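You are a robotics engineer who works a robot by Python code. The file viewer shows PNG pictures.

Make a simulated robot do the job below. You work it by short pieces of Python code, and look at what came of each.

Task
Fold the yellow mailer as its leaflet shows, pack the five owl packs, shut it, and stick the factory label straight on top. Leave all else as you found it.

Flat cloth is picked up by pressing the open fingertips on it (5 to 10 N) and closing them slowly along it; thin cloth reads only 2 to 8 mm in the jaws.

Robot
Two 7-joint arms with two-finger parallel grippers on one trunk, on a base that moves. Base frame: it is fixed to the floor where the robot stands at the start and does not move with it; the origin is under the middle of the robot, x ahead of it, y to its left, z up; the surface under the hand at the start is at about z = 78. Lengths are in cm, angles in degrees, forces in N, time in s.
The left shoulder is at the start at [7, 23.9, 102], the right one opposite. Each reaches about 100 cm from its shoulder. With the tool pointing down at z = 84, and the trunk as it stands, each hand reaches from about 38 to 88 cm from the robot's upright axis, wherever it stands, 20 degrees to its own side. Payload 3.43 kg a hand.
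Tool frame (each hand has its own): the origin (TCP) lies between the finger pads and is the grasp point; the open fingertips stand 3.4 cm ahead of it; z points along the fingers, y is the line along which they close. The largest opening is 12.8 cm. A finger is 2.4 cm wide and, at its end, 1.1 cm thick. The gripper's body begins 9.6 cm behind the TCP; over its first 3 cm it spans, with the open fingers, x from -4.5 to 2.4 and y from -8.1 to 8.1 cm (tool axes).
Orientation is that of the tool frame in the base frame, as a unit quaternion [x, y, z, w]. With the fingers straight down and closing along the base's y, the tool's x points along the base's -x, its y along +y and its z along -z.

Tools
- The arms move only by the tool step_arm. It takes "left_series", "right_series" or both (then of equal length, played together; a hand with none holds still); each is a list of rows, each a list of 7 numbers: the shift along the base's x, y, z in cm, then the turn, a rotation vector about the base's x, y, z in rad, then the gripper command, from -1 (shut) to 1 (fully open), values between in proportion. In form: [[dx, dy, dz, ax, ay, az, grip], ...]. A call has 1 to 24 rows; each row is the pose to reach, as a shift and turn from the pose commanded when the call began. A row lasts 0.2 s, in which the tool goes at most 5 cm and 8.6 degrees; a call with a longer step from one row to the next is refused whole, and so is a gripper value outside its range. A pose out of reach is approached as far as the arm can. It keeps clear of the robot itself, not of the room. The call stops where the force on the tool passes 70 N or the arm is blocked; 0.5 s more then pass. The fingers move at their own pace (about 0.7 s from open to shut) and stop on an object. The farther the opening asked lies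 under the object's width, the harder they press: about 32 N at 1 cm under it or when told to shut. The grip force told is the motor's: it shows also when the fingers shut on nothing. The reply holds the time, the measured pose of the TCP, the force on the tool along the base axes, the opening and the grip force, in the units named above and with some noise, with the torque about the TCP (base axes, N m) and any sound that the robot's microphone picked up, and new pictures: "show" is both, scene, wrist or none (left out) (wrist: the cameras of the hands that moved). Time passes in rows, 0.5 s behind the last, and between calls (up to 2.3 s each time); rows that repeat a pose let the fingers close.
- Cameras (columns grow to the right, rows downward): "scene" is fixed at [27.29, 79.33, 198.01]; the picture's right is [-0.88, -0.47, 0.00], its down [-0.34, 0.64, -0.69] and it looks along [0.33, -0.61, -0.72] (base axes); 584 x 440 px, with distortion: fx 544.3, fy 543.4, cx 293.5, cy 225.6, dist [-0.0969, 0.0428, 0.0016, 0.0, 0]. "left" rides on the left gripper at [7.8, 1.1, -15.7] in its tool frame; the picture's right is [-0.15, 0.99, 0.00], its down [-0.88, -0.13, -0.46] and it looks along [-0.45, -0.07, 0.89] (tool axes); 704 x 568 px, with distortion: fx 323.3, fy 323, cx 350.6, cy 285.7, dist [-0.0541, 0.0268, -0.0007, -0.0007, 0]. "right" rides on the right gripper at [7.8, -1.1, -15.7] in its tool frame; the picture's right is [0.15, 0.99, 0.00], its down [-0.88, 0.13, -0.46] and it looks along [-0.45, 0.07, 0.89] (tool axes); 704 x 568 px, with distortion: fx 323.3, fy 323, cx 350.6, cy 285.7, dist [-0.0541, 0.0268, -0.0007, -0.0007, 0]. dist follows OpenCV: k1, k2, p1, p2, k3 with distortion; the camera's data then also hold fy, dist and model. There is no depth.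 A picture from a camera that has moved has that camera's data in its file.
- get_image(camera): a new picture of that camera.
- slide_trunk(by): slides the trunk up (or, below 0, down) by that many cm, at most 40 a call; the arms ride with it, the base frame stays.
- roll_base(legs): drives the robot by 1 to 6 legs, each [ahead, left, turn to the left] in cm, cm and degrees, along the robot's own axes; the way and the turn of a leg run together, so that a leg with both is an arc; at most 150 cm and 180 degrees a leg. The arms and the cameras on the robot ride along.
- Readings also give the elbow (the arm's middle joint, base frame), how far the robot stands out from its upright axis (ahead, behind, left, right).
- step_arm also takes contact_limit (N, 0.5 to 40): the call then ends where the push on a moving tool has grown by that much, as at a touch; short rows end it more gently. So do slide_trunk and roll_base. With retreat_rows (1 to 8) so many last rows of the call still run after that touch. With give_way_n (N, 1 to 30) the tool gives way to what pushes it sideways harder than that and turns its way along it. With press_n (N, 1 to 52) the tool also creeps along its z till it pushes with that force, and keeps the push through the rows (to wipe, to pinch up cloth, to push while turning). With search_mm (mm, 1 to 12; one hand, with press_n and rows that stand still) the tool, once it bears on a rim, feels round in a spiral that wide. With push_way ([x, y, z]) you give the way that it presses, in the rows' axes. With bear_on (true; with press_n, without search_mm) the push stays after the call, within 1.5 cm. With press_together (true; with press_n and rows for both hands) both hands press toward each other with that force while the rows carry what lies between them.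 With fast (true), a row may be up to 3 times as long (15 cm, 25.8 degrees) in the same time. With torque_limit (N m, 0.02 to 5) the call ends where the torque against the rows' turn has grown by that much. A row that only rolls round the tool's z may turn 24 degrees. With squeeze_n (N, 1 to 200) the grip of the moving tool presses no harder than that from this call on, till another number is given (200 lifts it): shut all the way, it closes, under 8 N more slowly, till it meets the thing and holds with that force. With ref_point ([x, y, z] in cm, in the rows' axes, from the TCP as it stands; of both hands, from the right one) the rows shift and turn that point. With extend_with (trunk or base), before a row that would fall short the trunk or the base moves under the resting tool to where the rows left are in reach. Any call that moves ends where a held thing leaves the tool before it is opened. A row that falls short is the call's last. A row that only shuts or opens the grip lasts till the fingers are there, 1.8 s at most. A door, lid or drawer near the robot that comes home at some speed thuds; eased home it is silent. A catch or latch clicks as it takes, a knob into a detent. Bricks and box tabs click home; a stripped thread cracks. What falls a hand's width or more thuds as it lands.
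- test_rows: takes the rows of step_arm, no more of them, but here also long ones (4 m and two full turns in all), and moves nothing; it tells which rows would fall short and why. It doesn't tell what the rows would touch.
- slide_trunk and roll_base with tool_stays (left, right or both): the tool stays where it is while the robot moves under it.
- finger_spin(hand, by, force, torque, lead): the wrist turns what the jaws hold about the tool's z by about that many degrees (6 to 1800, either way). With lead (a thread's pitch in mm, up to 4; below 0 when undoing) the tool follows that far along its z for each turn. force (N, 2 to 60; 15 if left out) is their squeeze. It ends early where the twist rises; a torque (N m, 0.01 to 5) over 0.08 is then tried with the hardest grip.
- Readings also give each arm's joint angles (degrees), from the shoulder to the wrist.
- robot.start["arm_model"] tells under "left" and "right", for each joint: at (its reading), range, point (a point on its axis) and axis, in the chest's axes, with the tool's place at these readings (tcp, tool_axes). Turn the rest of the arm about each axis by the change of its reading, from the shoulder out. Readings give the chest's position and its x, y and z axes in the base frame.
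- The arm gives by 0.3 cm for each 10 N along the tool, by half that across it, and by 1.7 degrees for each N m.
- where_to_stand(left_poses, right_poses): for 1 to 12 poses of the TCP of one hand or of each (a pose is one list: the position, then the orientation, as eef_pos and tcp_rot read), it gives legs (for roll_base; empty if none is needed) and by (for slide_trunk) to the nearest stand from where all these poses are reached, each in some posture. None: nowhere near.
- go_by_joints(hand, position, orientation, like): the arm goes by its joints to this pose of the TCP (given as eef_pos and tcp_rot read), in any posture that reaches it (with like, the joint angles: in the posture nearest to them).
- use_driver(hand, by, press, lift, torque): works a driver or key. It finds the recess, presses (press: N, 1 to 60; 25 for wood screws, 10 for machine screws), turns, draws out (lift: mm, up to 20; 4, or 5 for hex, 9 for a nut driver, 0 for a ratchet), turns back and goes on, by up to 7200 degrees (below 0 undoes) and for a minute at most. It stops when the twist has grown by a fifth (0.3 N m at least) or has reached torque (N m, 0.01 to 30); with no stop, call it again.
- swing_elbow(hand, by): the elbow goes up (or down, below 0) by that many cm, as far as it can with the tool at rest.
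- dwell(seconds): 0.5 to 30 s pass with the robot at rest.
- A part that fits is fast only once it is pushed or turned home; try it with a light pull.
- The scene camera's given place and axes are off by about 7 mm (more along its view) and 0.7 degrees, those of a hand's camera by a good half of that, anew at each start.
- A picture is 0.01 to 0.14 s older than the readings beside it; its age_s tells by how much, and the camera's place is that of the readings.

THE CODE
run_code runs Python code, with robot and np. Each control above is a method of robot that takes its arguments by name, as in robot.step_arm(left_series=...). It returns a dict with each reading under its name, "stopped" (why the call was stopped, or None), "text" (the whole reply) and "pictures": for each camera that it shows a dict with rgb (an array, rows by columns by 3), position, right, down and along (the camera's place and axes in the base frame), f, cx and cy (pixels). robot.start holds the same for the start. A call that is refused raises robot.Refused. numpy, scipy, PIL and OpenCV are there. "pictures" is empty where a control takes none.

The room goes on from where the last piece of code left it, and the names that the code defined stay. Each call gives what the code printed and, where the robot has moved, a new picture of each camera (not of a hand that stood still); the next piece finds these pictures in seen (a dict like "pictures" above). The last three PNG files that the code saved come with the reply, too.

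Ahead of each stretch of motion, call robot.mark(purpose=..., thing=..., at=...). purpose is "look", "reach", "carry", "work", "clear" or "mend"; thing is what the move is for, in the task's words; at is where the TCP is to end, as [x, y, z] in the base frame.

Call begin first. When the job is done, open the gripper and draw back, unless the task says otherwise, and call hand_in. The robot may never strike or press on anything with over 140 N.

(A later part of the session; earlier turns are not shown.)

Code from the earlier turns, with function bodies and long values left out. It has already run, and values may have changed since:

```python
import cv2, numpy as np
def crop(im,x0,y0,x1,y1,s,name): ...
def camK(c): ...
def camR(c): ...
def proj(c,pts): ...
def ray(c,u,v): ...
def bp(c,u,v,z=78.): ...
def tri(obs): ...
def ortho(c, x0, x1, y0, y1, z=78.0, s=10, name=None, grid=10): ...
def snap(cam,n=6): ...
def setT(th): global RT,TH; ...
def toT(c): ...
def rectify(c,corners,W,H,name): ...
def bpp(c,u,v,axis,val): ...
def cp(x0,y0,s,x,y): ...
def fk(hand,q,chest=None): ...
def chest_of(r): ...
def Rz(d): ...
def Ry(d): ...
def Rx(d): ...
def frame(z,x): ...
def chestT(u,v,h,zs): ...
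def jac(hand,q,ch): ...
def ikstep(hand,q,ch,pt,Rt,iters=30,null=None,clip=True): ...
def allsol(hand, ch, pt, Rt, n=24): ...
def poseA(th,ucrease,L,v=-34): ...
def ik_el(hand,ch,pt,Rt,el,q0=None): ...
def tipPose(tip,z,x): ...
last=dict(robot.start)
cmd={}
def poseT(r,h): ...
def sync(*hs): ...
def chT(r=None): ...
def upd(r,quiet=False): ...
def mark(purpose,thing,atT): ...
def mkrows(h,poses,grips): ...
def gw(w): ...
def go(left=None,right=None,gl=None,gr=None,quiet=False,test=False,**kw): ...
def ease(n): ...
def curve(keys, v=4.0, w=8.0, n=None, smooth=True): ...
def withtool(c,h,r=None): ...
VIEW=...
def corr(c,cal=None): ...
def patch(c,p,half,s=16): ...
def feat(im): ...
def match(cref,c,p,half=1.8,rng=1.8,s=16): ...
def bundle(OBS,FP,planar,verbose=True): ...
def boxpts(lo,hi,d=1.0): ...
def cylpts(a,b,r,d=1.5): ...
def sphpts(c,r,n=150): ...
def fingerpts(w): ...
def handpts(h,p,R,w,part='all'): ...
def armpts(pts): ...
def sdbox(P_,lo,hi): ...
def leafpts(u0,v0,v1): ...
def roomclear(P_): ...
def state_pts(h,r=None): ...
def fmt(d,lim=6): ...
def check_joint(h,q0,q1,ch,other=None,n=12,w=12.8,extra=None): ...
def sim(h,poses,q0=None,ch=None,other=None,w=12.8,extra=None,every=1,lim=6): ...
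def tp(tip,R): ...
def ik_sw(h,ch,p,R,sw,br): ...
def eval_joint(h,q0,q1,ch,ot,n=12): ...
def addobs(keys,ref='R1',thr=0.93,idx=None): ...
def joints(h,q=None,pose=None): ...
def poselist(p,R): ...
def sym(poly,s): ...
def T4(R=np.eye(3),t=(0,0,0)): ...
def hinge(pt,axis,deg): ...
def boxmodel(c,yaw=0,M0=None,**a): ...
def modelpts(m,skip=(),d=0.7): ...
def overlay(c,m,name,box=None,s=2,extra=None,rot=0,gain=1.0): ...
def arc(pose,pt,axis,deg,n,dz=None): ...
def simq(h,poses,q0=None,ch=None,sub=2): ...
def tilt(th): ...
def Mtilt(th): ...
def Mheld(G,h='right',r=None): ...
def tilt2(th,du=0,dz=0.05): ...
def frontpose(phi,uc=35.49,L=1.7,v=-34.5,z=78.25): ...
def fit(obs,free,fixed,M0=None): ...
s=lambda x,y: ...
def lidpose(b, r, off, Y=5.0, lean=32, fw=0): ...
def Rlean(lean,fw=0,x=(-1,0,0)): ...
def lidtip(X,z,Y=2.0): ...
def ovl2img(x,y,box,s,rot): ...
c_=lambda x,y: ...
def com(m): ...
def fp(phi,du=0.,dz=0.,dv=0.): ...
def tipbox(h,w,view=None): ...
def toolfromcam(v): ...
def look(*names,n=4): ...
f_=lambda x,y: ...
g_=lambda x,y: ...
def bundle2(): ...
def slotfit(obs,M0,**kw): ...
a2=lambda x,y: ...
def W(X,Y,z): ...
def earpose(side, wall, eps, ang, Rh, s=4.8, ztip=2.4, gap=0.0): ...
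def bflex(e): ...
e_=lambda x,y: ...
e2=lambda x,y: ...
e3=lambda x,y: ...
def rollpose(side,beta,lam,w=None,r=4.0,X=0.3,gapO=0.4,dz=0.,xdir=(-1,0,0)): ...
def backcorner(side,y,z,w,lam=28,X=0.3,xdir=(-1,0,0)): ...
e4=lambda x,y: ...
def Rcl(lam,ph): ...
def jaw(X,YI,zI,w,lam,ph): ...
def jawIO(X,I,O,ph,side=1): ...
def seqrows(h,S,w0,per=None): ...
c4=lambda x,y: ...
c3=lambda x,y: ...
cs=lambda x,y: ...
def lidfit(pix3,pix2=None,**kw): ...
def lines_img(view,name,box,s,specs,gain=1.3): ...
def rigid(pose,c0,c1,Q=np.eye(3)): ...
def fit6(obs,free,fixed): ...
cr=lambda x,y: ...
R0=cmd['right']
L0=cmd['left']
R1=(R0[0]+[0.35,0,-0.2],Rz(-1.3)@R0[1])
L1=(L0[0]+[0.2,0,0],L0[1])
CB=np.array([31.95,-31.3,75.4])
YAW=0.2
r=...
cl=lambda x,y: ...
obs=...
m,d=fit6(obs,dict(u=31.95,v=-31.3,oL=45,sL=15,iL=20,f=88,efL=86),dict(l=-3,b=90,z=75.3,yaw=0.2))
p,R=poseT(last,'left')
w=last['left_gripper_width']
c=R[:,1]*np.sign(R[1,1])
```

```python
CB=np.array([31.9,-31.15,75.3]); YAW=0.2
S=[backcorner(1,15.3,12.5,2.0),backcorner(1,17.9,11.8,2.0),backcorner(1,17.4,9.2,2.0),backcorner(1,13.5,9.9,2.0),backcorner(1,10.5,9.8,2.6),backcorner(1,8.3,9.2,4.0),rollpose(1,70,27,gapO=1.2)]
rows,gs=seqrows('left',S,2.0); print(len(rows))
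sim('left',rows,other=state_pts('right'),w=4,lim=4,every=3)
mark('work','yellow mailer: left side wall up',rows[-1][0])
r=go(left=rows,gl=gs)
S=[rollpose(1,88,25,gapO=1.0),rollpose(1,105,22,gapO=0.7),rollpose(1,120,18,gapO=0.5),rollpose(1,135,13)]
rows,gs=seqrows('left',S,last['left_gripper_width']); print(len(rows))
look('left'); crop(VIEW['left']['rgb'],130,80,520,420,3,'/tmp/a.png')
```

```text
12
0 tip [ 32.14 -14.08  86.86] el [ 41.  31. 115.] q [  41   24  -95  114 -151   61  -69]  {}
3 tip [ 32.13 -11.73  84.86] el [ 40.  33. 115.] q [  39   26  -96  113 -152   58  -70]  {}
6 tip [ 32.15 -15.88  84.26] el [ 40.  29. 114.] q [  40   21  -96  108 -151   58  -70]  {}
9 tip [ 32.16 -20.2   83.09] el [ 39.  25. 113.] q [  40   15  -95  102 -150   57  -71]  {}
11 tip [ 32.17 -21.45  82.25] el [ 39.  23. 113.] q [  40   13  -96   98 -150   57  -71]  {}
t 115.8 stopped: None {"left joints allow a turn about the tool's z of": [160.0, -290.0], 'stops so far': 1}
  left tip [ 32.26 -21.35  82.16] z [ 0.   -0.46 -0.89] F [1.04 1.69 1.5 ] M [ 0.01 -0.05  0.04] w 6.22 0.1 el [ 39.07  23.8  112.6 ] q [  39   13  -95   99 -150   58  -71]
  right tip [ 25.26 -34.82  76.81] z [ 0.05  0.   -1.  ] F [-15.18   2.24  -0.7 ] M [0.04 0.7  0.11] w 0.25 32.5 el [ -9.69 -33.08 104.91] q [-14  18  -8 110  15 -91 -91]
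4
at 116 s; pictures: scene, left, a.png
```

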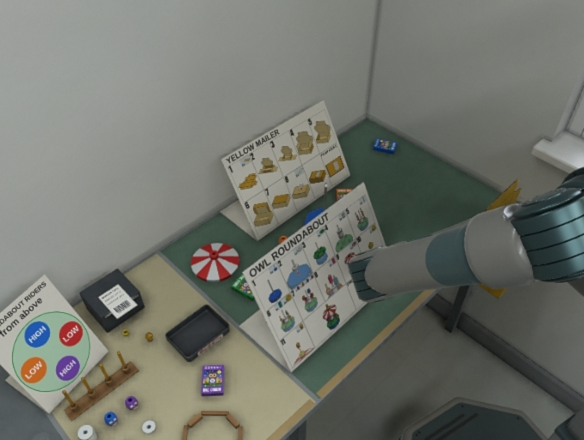

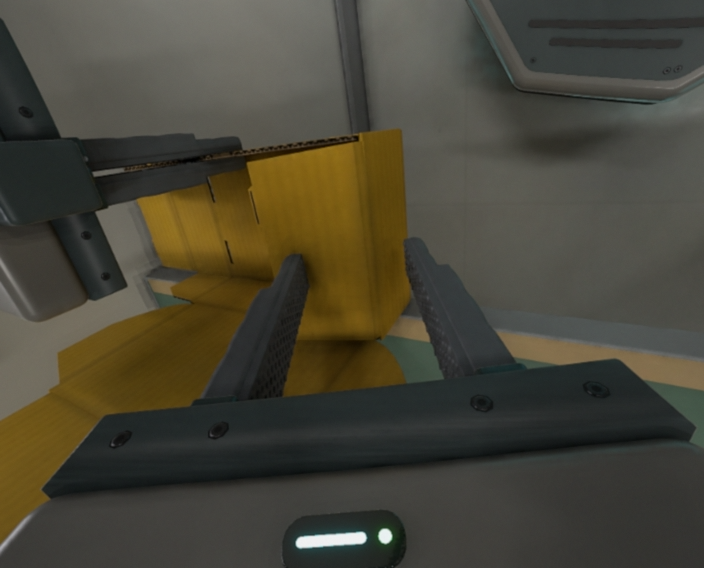

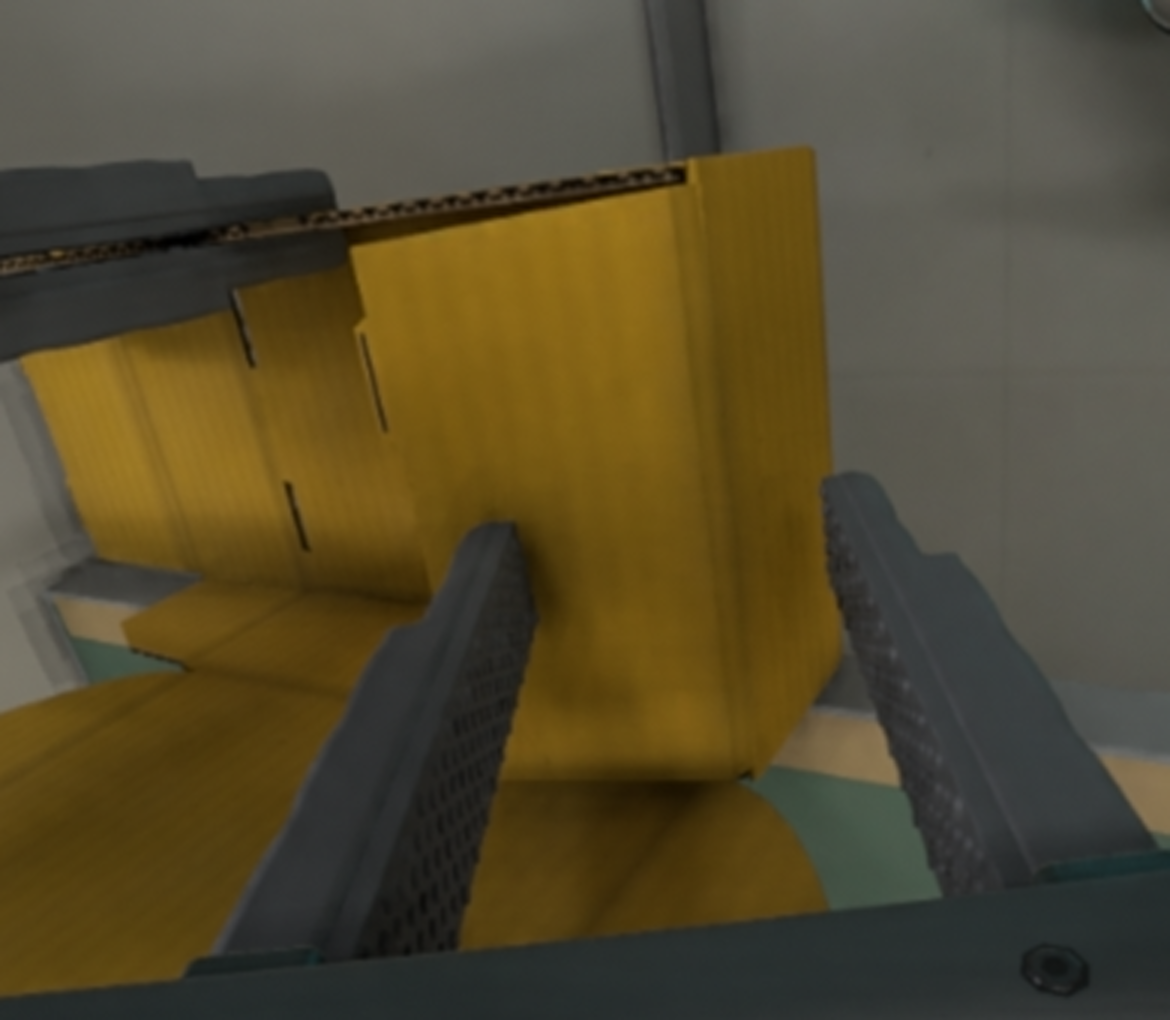

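```python
S=[rollpose(1,85,25,gapO=1.0),rollpose(1,100,22,gapO=0.7),rollpose(1,115,19,gapO=0.5),rollpose(1,130,15),rollpose(1,145,10)]
rows,gs=seqrows('left',S,last['left_gripper_width']); print(len(rows))
mark('work','yellow mailer: left inner wall rolled over',rows[-1][0])
r=go(left=rows,gl=gs,contact_limit=6)
look('scene','left','right'); crop(VIEW['left']['rgb'],130,80,520,420,3,'/tmp/a.png')
```

```text
5
t 118.0 stopped: None {"left joints allow a turn about the tool's z of": [140.0, -270.0], 'stops so far': 1}
  left tip [ 32.22 -21.5   78.27] z [ 0.   -0.18 -0.98] F [ 0.48 -3.83  0.1 ] M [-0.09 -0.05 -0.05] w 3.92 1.9 el [ 39.05  15.46 113.1 ] q [  42    3  -98   86 -141   70  -73]
  right tip [ 25.16 -34.71  76.77] z [ 0.04 -0.   -1.  ] F [-16.08   2.79  -0.5 ] M [-0.19  0.66  0.06] w 0.25 32.1 el [-10.   -32.94 104.77] q [-14  18  -8 110  15 -91 -91]
at 118 s; pictures: scene, left, a.png
```

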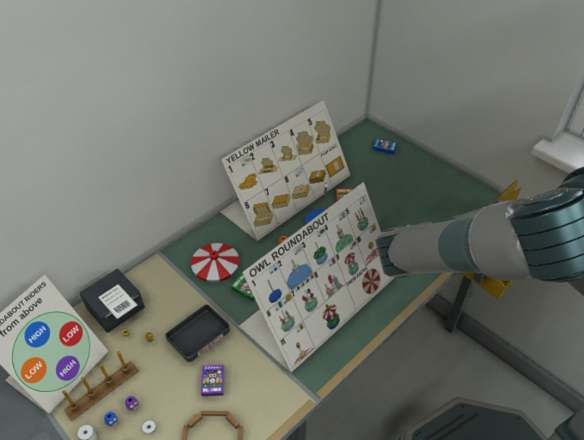

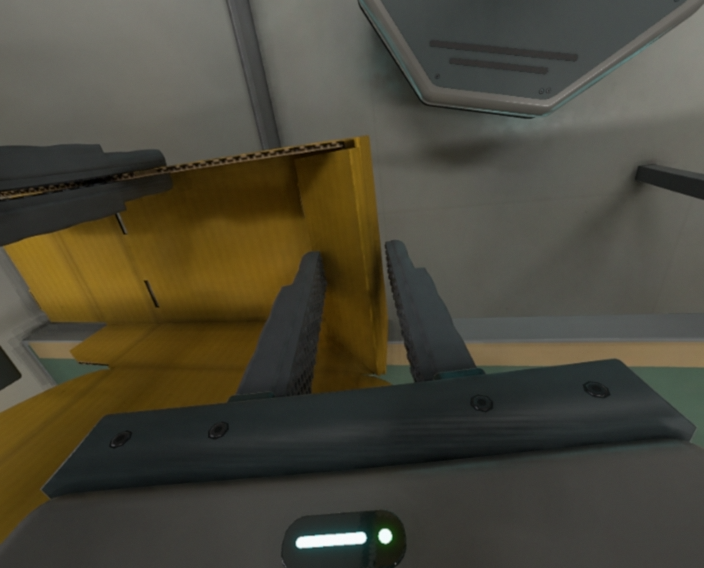

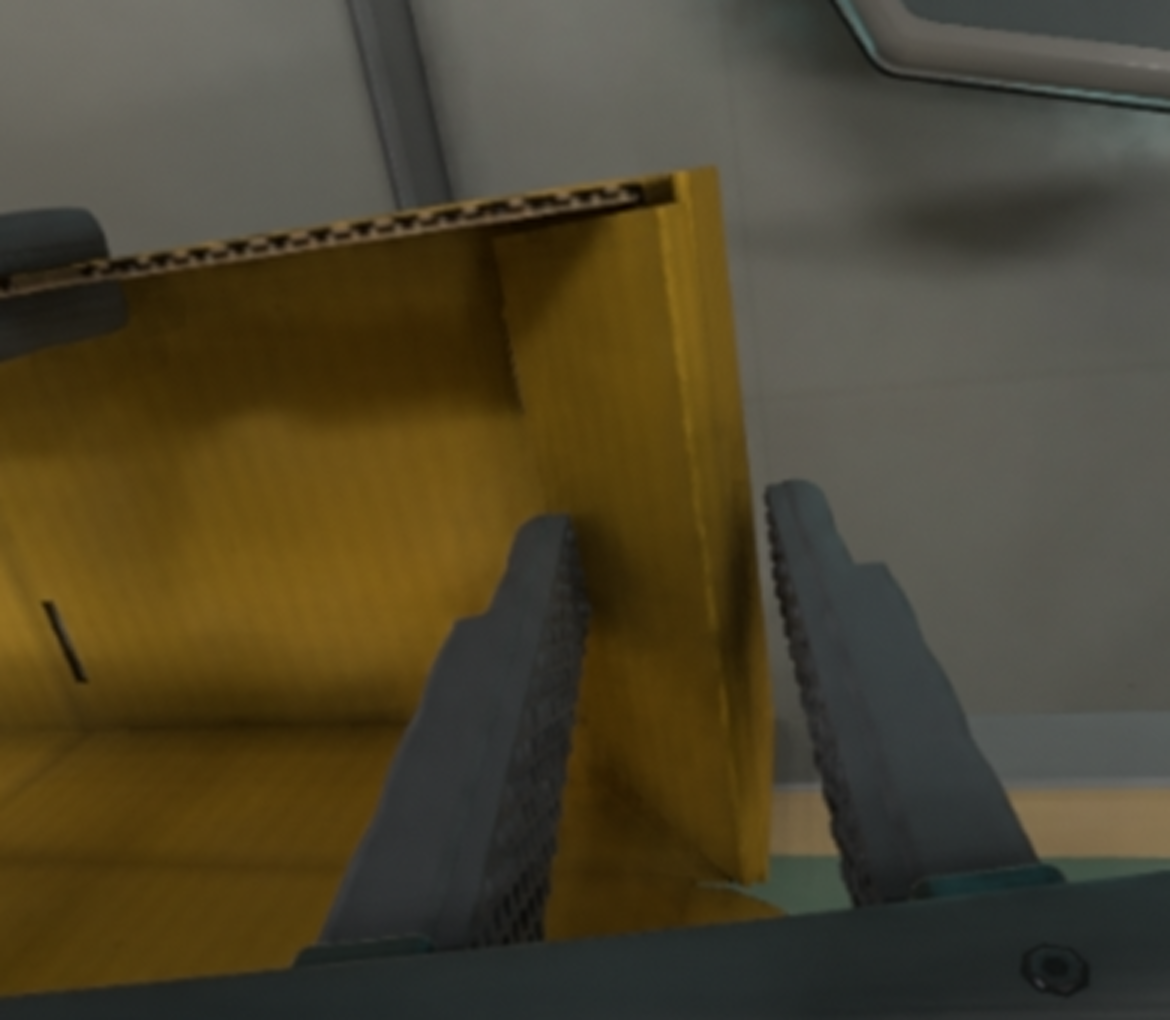

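```python
CB=np.array([31.9,-31.25,75.3])
S=[rollpose(1,155,6,gapO=0.3),rollpose(1,165,3,gapO=0.15),rollpose(1,173,1,gapO=0.05),jawIO(0.3,(10.15,2.1),(11.2,2.1),0),jawIO(0.3,(10.25,1.9),(11.1,1.9),0)]
rows=[s[0] for s in S]; gs=[gw(s[1]) for s in S]; print([round(s[1],2) for s in S])
mark('work','yellow mailer: left tabs into their slots',rows[-1][0])
r=go(left=rows,gl=gs,contact_limit=9,squeeze_n=14)
print(r['text'])
look('scene','left','right'); crop(VIEW['left']['rgb'],130,80,520,420,3,'/tmp/a.png')
```

```text
[np.float64(3.14), np.float64(2.34), np.float64(1.7), np.float64(1.05), np.float64(0.85)]
t 119.7 stopped: stopped in row 5 (left hand): the force on the tool changed by as much as was asked; the commanded pose now lies on the row's line, as far along as the tool got {"left joints allow a turn about the tool's z of": [120.0, -270.0], 'stops so far': 1, 'stopped in row 5 (left hand)': "the force on the tool changed by as much as was asked; the commanded pose now lies on the row's line, as far along as the tool got"}
  left tip [ 32.23 -21.    77.52] z [-0.   -0.02 -1.  ] F [ 0.01 -1.36  0.5 ] M [ 0.   -0.01 -0.1 ] w 1.84 11.4 el [ 38.4   11.64 113.79] q [  43   -3  -99   79 -136   77  -75]
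  right tip [ 25.26 -34.56  76.71] z [ 0.04 -0.   -1.  ] F [-4.75 -0.55  0.9 ] M [ 0.    0.25 -0.02] w 0.25 32.0 el [-10.   -32.94 104.77] q [-14  18  -8 110  14 -91 -91]
  synced left 
clock: 119.7
left_eef_pos: [24.45, -29.66, 80.92]
left_tcp_rot: [0.151, 0.988, -0.009, -0.002]
left_contact_force: [-0.4, -1.3, 0.5]
left_moment: [0.0, -0.01, -0.1]
left_gripper_width: 1.84
left_grip_force: 11.4
left_joint angles: [43.1, -2.7, -99.1, 78.9, -136.2, 76.7, -74.9]
left_elbow: [40.12, -0.45, 113.79]
right_eef_pos: [13.57, -40.51, 80.11]
right_tcp_rot: [-0.591, 0.807, -0.016, 0.011]
right_contact_force: [-4.7, 0.9, 0.9]
right_moment: [0.08, 0.24, -0.02]
right_gripper_width: 0.25
right_grip_force: 32.0
right_joint angles: [-14.2, 17.5, -8.1, 110.5, 14.5, -91.0, -90.8]
right_elbow: [-19.44, -28.41, 104.77]
left joints allow a turn about the tool's z of: [120.0, -270.0]
trunk travel left (down, up): [-93.5, 0.5]
robot x, y, heading: [-0.02, 2.16, -31.3]
stands out: [45.0, 29.9, 30.0, 43.6]
chest position: [-0.11, 2.1, 145.45]
chest axes: [[0.8507, -0.5257, -0.002], [0.5257, 0.8507, 0.0016], [0.0008, -0.0024, 1.0]]
stops so far: 1
stopped in row 5 (left hand): the force on the tool changed by as much as was asked; the commanded pose now lies on the row's line, as far along as the tool got
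at 120 s; pictures: scene, left, a.png
```

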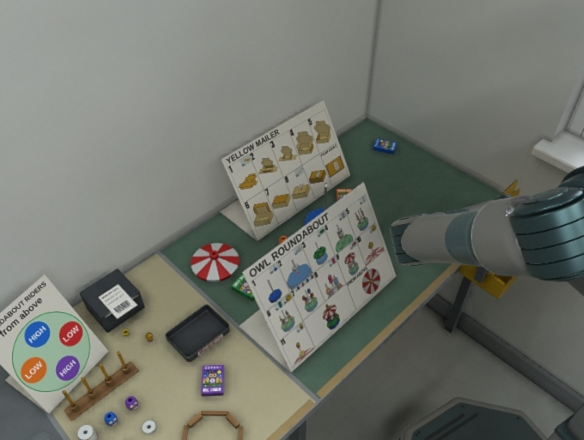

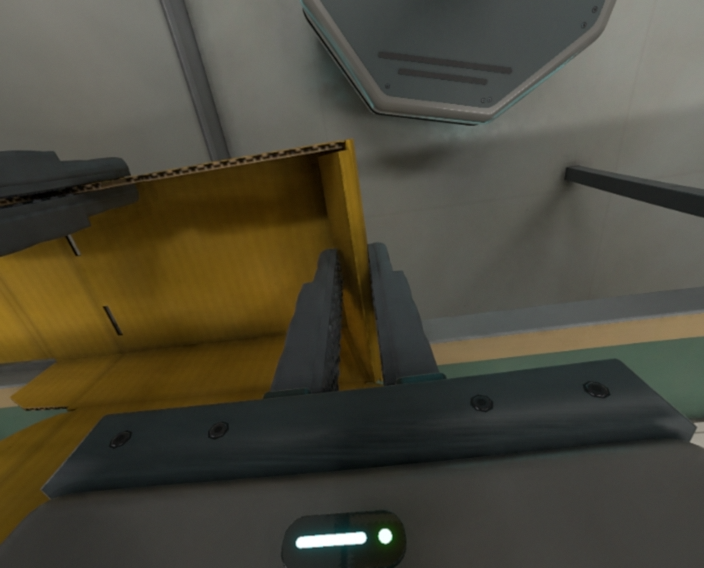

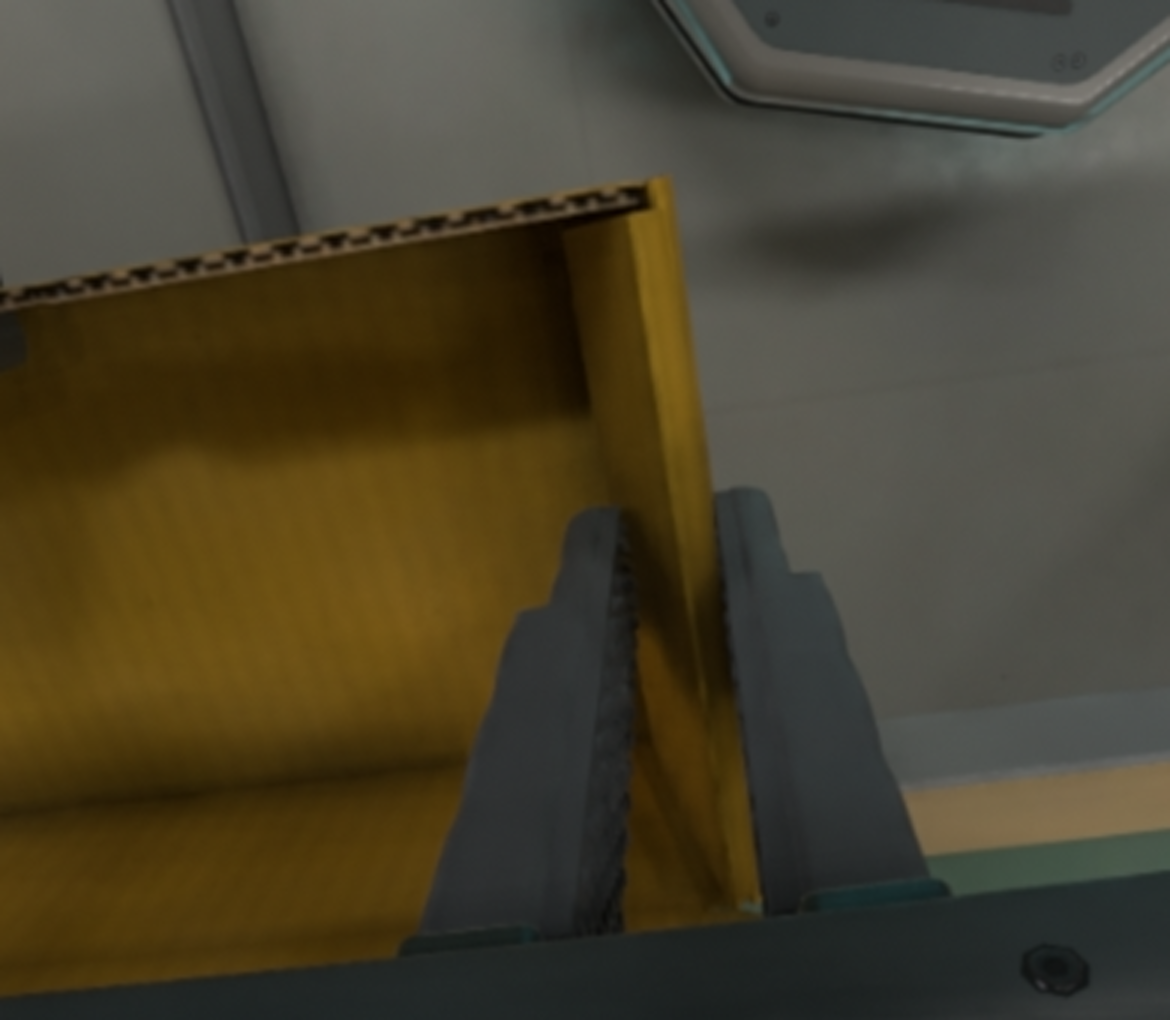

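```python
crop(VIEW['right']['rgb'],0,60,360,180,4,'/tmp/a.png')
im=np.clip(VIEW['left']['rgb']*1.7,0,255).astype(np.uint8)
crop(im,0,120,400,440,3,'/tmp/b.png')
crop(im,290,125,400,400,4,'/tmp/c.png')
```

```text
at 120 s; pictures: a.png, b.png, c.png
```

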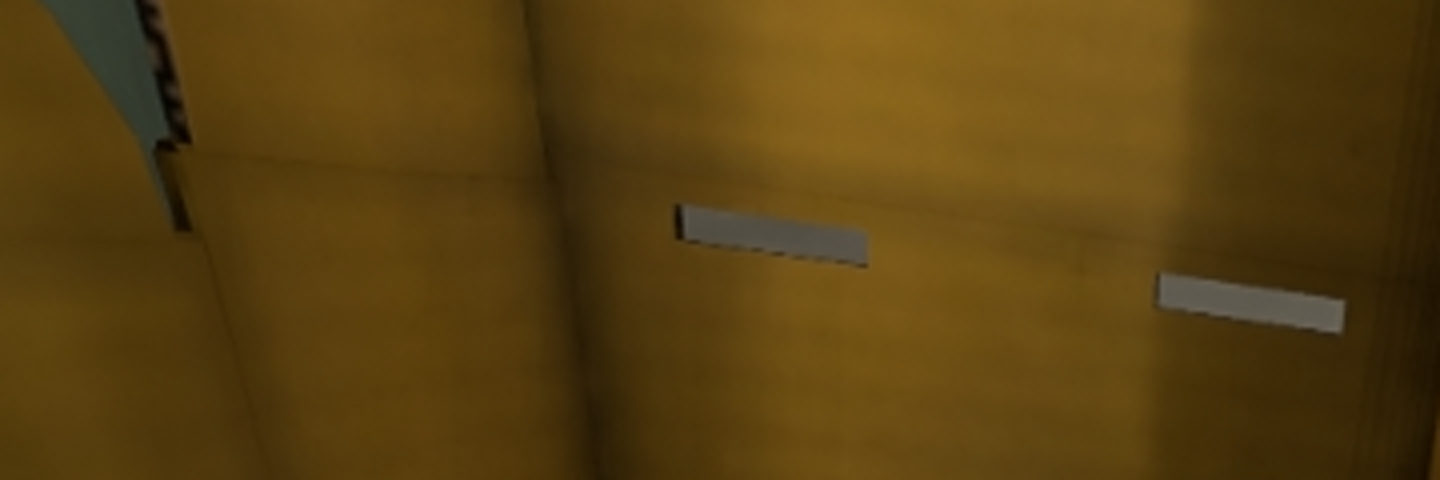

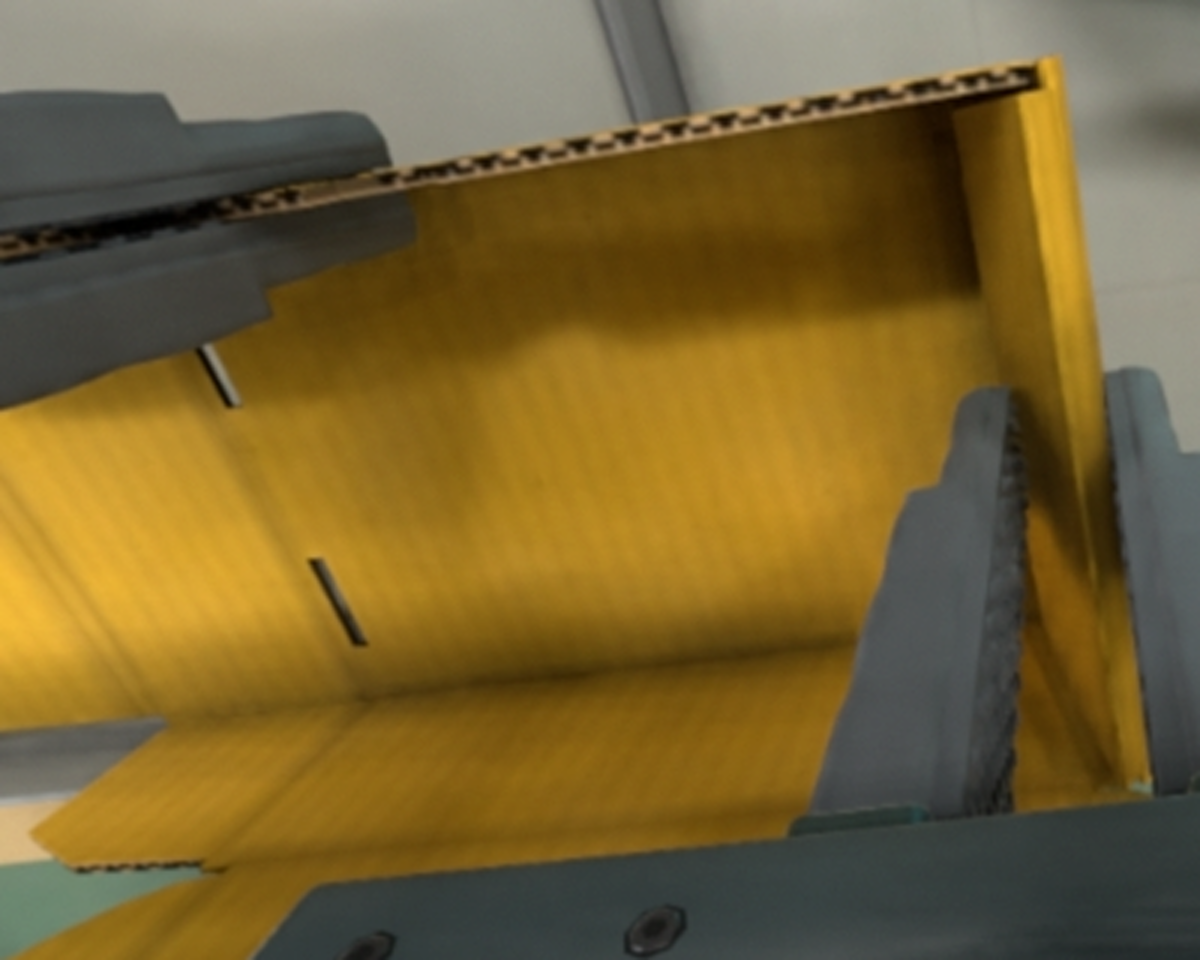

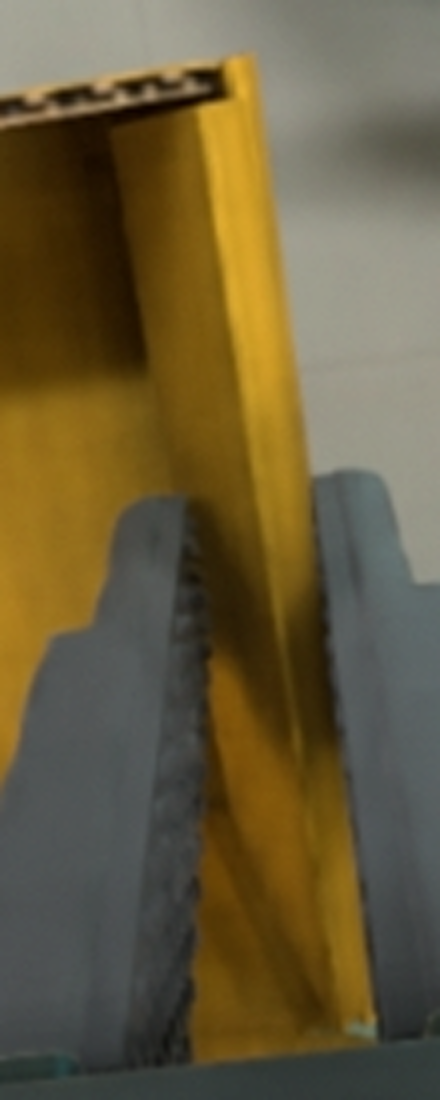

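```python
sync('right')
p=jawIO(0.3,(10.0,2.35),(11.15,2.35),0)[0]
print(p[0]-cmd['left'][0])
mark('work','yellow mailer: left tabs into their slots',p[0])
r=go(left=[p,p,p],gl=-1,squeeze_n=200)
print([l for l in r['text'].split('\n') if 'sound' in l or 'click' in l or 'hear' in l])
look('scene','left','right'); im=np.clip(VIEW['left']['rgb']*1.7,0,255).astype(np.uint8)
crop(im,230,120,440,420,4,'/tmp/c.png')
```

```text
[-0.07  0.26  0.13]
t 121.5 stopped: None {"left joints allow a turn about the tool's z of": [120.0, -270.0], 'stops so far': 1}
  left tip [ 32.27 -20.6   77.66] z [ 0.  0. -1.] F [-0.74  1.34 -1.5 ] M [ 0.1  -0.08 -0.11] w 1.05 25.0 el [ 38.24  11.3  114.25] q [  43   -3  -99   79 -136   78  -75]
  right tip [ 25.25 -34.55  76.75] z [ 0.04  0.01 -1.  ] F [-4.01 -1.26  1.6 ] M [0.31 0.19 0.04] w 0.25 31.7 el [ -9.82 -33.22 104.91] q [-14  18  -8 110  15 -91 -91]
[]
at 123 s; pictures: scene, left, c.png
```

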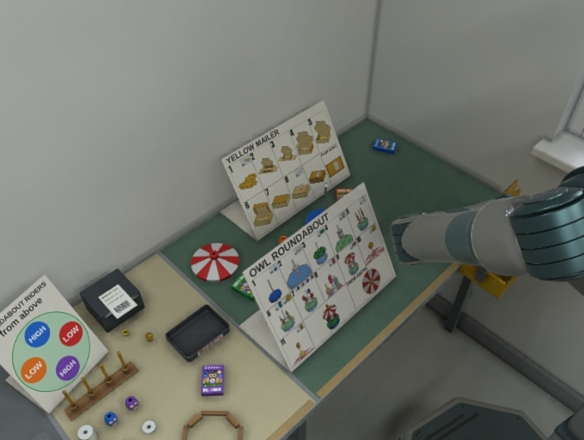

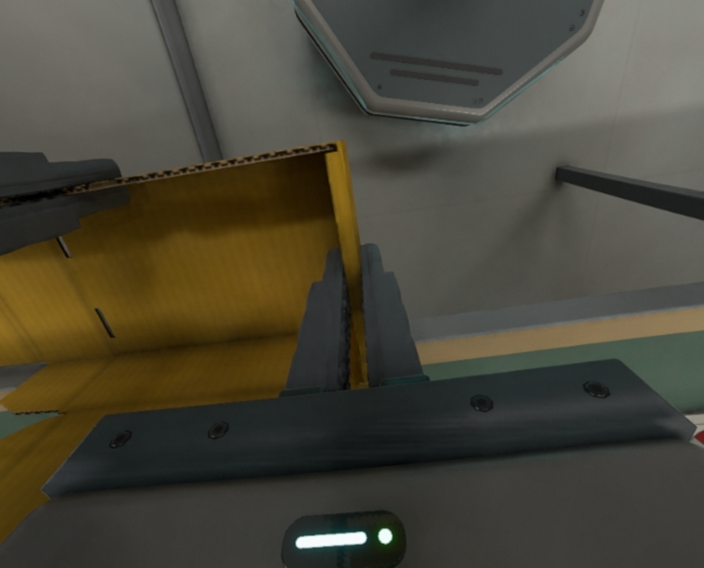

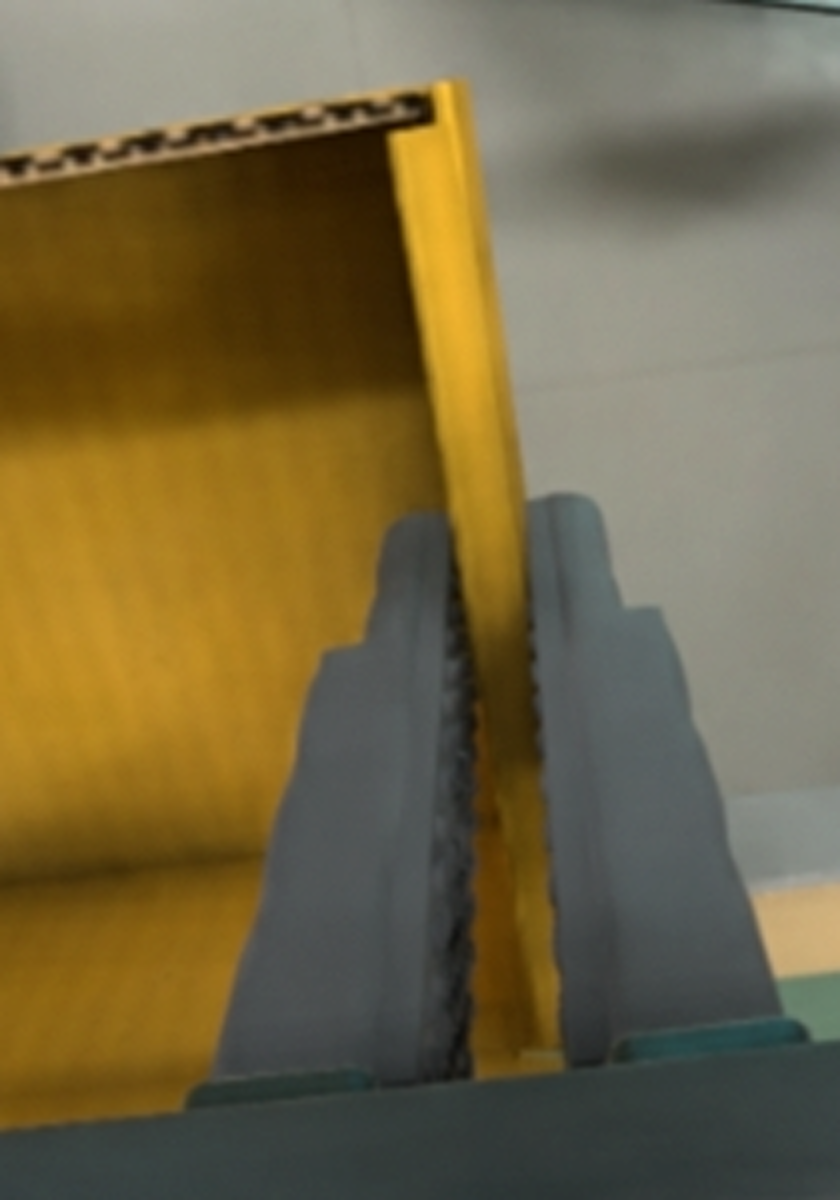

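```python
print(r['text'])
look('left',n=8)
im=np.clip(VIEW['left']['rgb']*2.0,0,255).astype(np.uint8)
crop(im,335,350,385,400,16,'/tmp/a.png')
crop(im,310,130,360,180,16,'/tmp/b.png')
crop(np.clip(VIEW['scene']['rgb']*1.5,0,255).astype(np.uint8),450,250,530,310,12,'/tmp/c.png')
```

```text
clock: 121.5
left_eef_pos: [24.58, -29.35, 81.06]
left_tcp_rot: [0.151, 0.988, 0.0, 0.0]
left_contact_force: [-0.3, 1.5, -1.5]
left_mean force: [-0.51, 0.76, -0.65]
left_moment: [0.07, -0.11, -0.11]
left_gripper_width: 1.05
left_grip_force: 25.0
left_joint angles: [43.4, -3.0, -99.2, 78.9, -135.7, 77.8, -74.7]
left_elbow: [39.87, -0.72, 114.25]
right_eef_pos: [13.55, -40.53, 80.15]
right_tcp_rot: [-0.591, 0.807, -0.014, 0.015]
right_contact_force: [-4.2, 0.0, 1.6]
right_mean force: [-3.66, -0.21, 1.29]
right_moment: [0.35, 0.09, 0.04]
right_gripper_width: 0.25
right_grip_force: 31.7
right_joint angles: [-14.1, 17.6, -7.8, 110.5, 15.3, -91.0, -91.0]
right_elbow: [-19.35, -28.73, 104.91]
left joints allow a turn about the tool's z of: [120.0, -270.0]
trunk travel left (down, up): [-93.5, 0.5]
robot x, y, heading: [-0.04, 2.16, -31.3]
stands out: [45.1, 29.9, 30.0, 43.7]
chest position: [-0.11, 2.13, 145.45]
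chest axes: [[0.8505, -0.526, -0.002], [0.526, 0.8505, 0.0014], [0.0009, -0.0022, 1.0]]
stops so far: 1
at 123 s; pictures: a.png, b.png, c.png
```

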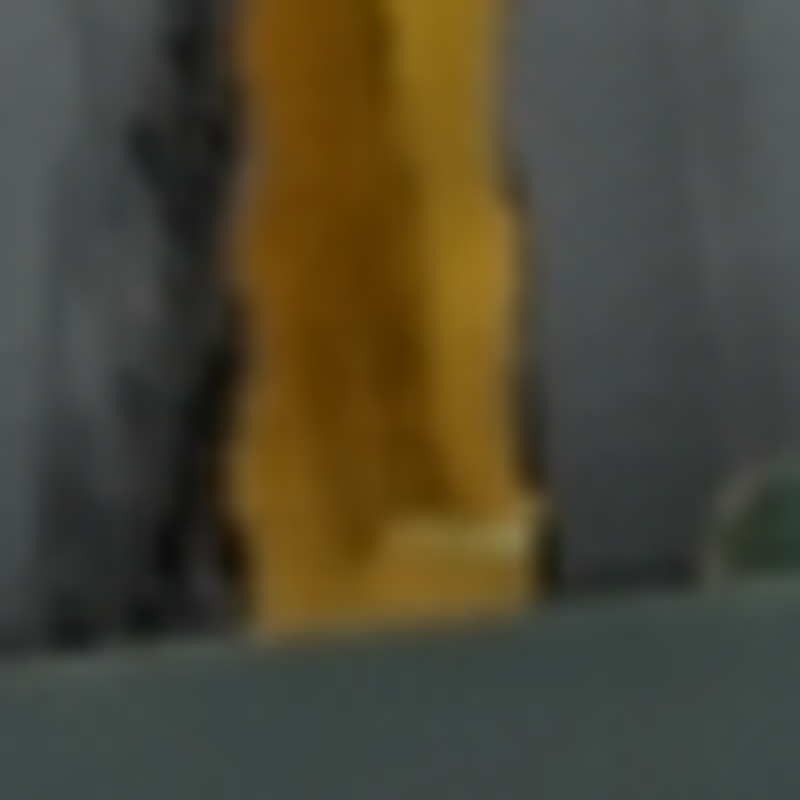

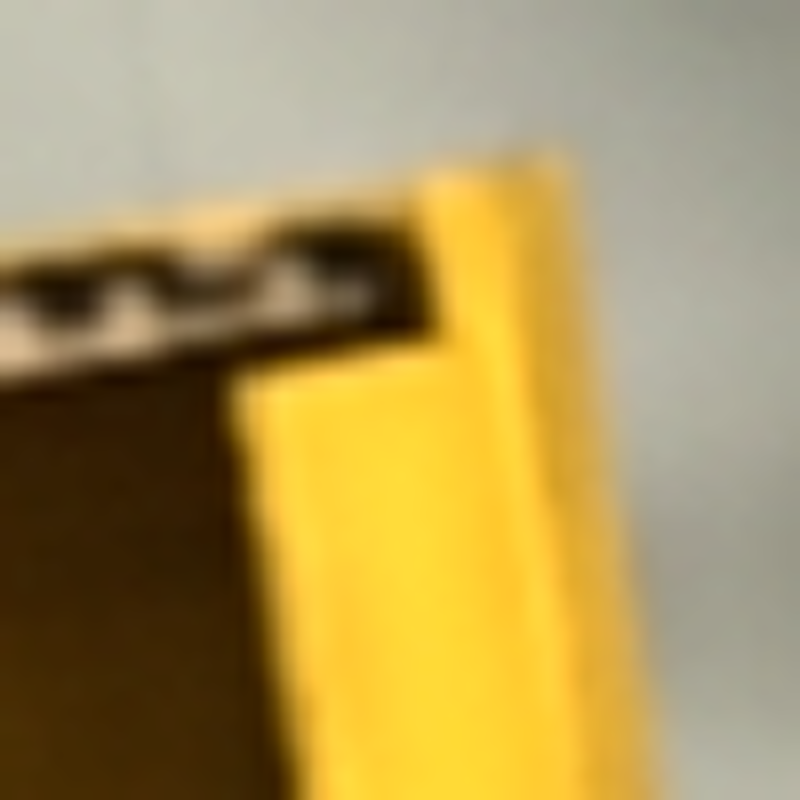

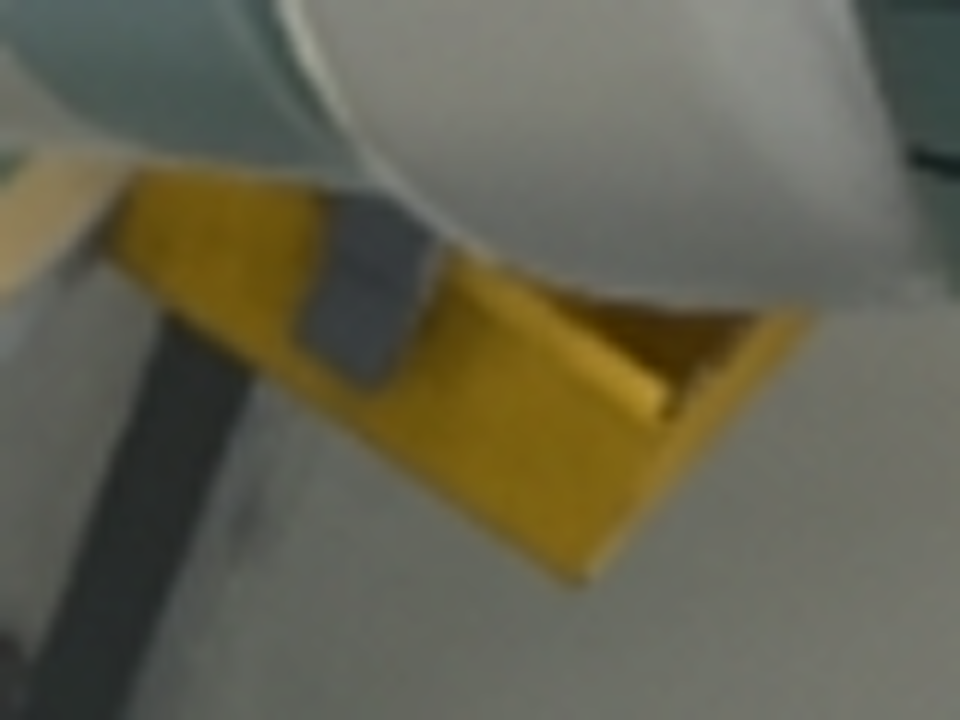

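```python
g=robot.get_image(camera='left'); print(g['text'][:1500]); print([k for k in g if k!='pictures'])
```

```text
taken
['stopped', 'text', 'taken']
at 123 s; pictures: none, as the robot has not moved
```

```python
L0=cmd['left']; R0=cmd['right']
c0=np.array([31.9,-31.25,75.25])
keys=[L0]+[(L0[0]+np.array(d_),L0[1]) for d_ in ([-0.7,0,1.0],[-0.6,0,3.2],[1.5,0,3.9],[6,0,3.9],[9.6,0,3.4])]
L=curve(keys,v=2.6); Rr=[(R0[0]+(p_-L0[0])+[-0.08,0,0],R0[1]) for p_,_ in L]
print([np.round(p_-L0[0],1) for p_,_ in L])
sim('left',L,w=1,lim=3,every=3); sim('right',Rr,w=1,lim=6,every=3)
mark('carry','yellow mailer back onto the table',L[-1][0])
r=go(left=L,right=Rr,gl=-1)
print([l for l in r['text'].split('\n') if not l.startswith(('left_','right_','chest','robot','stands','trunk'))])
look('scene','left','right')
CB=c0+[9.55,0,3.4]
m=boxmodel(CB,YAW,f=88,b=90,l=-3,efL=88,ebL=88,oL=90,sL=90,iL=90)
overlay(VIEW['right'],m,'/tmp/c.png',box=(0,0,500,400),s=2,gain=1.4)
overlay(VIEW['left'],m,'/tmp/b.png',box=(0,80,620,440),s=2,gain=1.4)
overlay(VIEW['scene'],m,'/tmp/a.png',box=(400,120,540,300),s=5,gain=1.2)
```

```text
[array([-0.7,  0. ,  1. ]), array([-0.6,  0. ,  3.3]), array([1.6, 0. , 3.9]), array([3.8, 0. , 3.9]), array([6.1, 0. , 3.9]), array([8.4, 0. , 3.6]), array([9.6, 0. , 3.4])]
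0 tip [ 31.46 -20.67  78.65] el [ 38.  11. 114.] q [  44   -3  -99   81 -136   79  -74]  {}
3 tip [ 36.   -20.67  81.55] el [ 41.  12. 116.] q [  47   -1  -96   81 -132   80  -77]  {}
6 tip [ 41.76 -20.67  81.05] el [ 42.  12. 118.] q [  50   -1  -94   74 -128   77  -85]  {}
0 tip [ 24.48 -34.56  77.71] el [-10. -33. 105.] q [-15  18  -8 112  15 -92 -91]  {'sill': 5.2}
3 tip [ 29.01 -34.56  80.61] el [ -6. -34. 104.] q [ -8  17  -9 112  15 -99 -90]  {'sill': 5.2}
6 tip [ 34.78 -34.56  80.11] el [  0. -34. 104.] q [  0  15 -11 104  15 -99 -90]  {'table': 3.4, 'sill': 5.2}
t 124.8 stopped: None {"left joints allow a turn about the tool's z of": [100.0, -280.0], "right joints allow a turn about the tool's z of": [90.0, -170.0], 'stops so far': 1}
  left tip [ 41.86 -20.68  81.08] z [ 0.01  0.   -1.  ] F [ 0.01  4.3  -1.4 ] M [ 0.11 -0.12 -0.19] w 0.79 30.7 el [ 42.32  12.02 117.67] q [  50   -1  -95   75 -129   77  -84]
  right tip [ 34.9  -34.84  80.2 ] z [ 0.04 -0.   -1.  ] F [-0.28 -3.76  0.8 ] M [ 0.06  0.12 -0.02] w 0.25 32.6 el [ -0.21 -33.61 104.24] q [ -1  15 -10 105  15 -98 -90]
['clock: 124.8', "left joints allow a turn about the tool's z of: [100.0, -280.0]", "right joints allow a turn about the tool's z of: [90.0, -170.0]", 'stops so far: 1']
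at 125 s; pictures: scene, right, left, c.png, b.png, a.png
```

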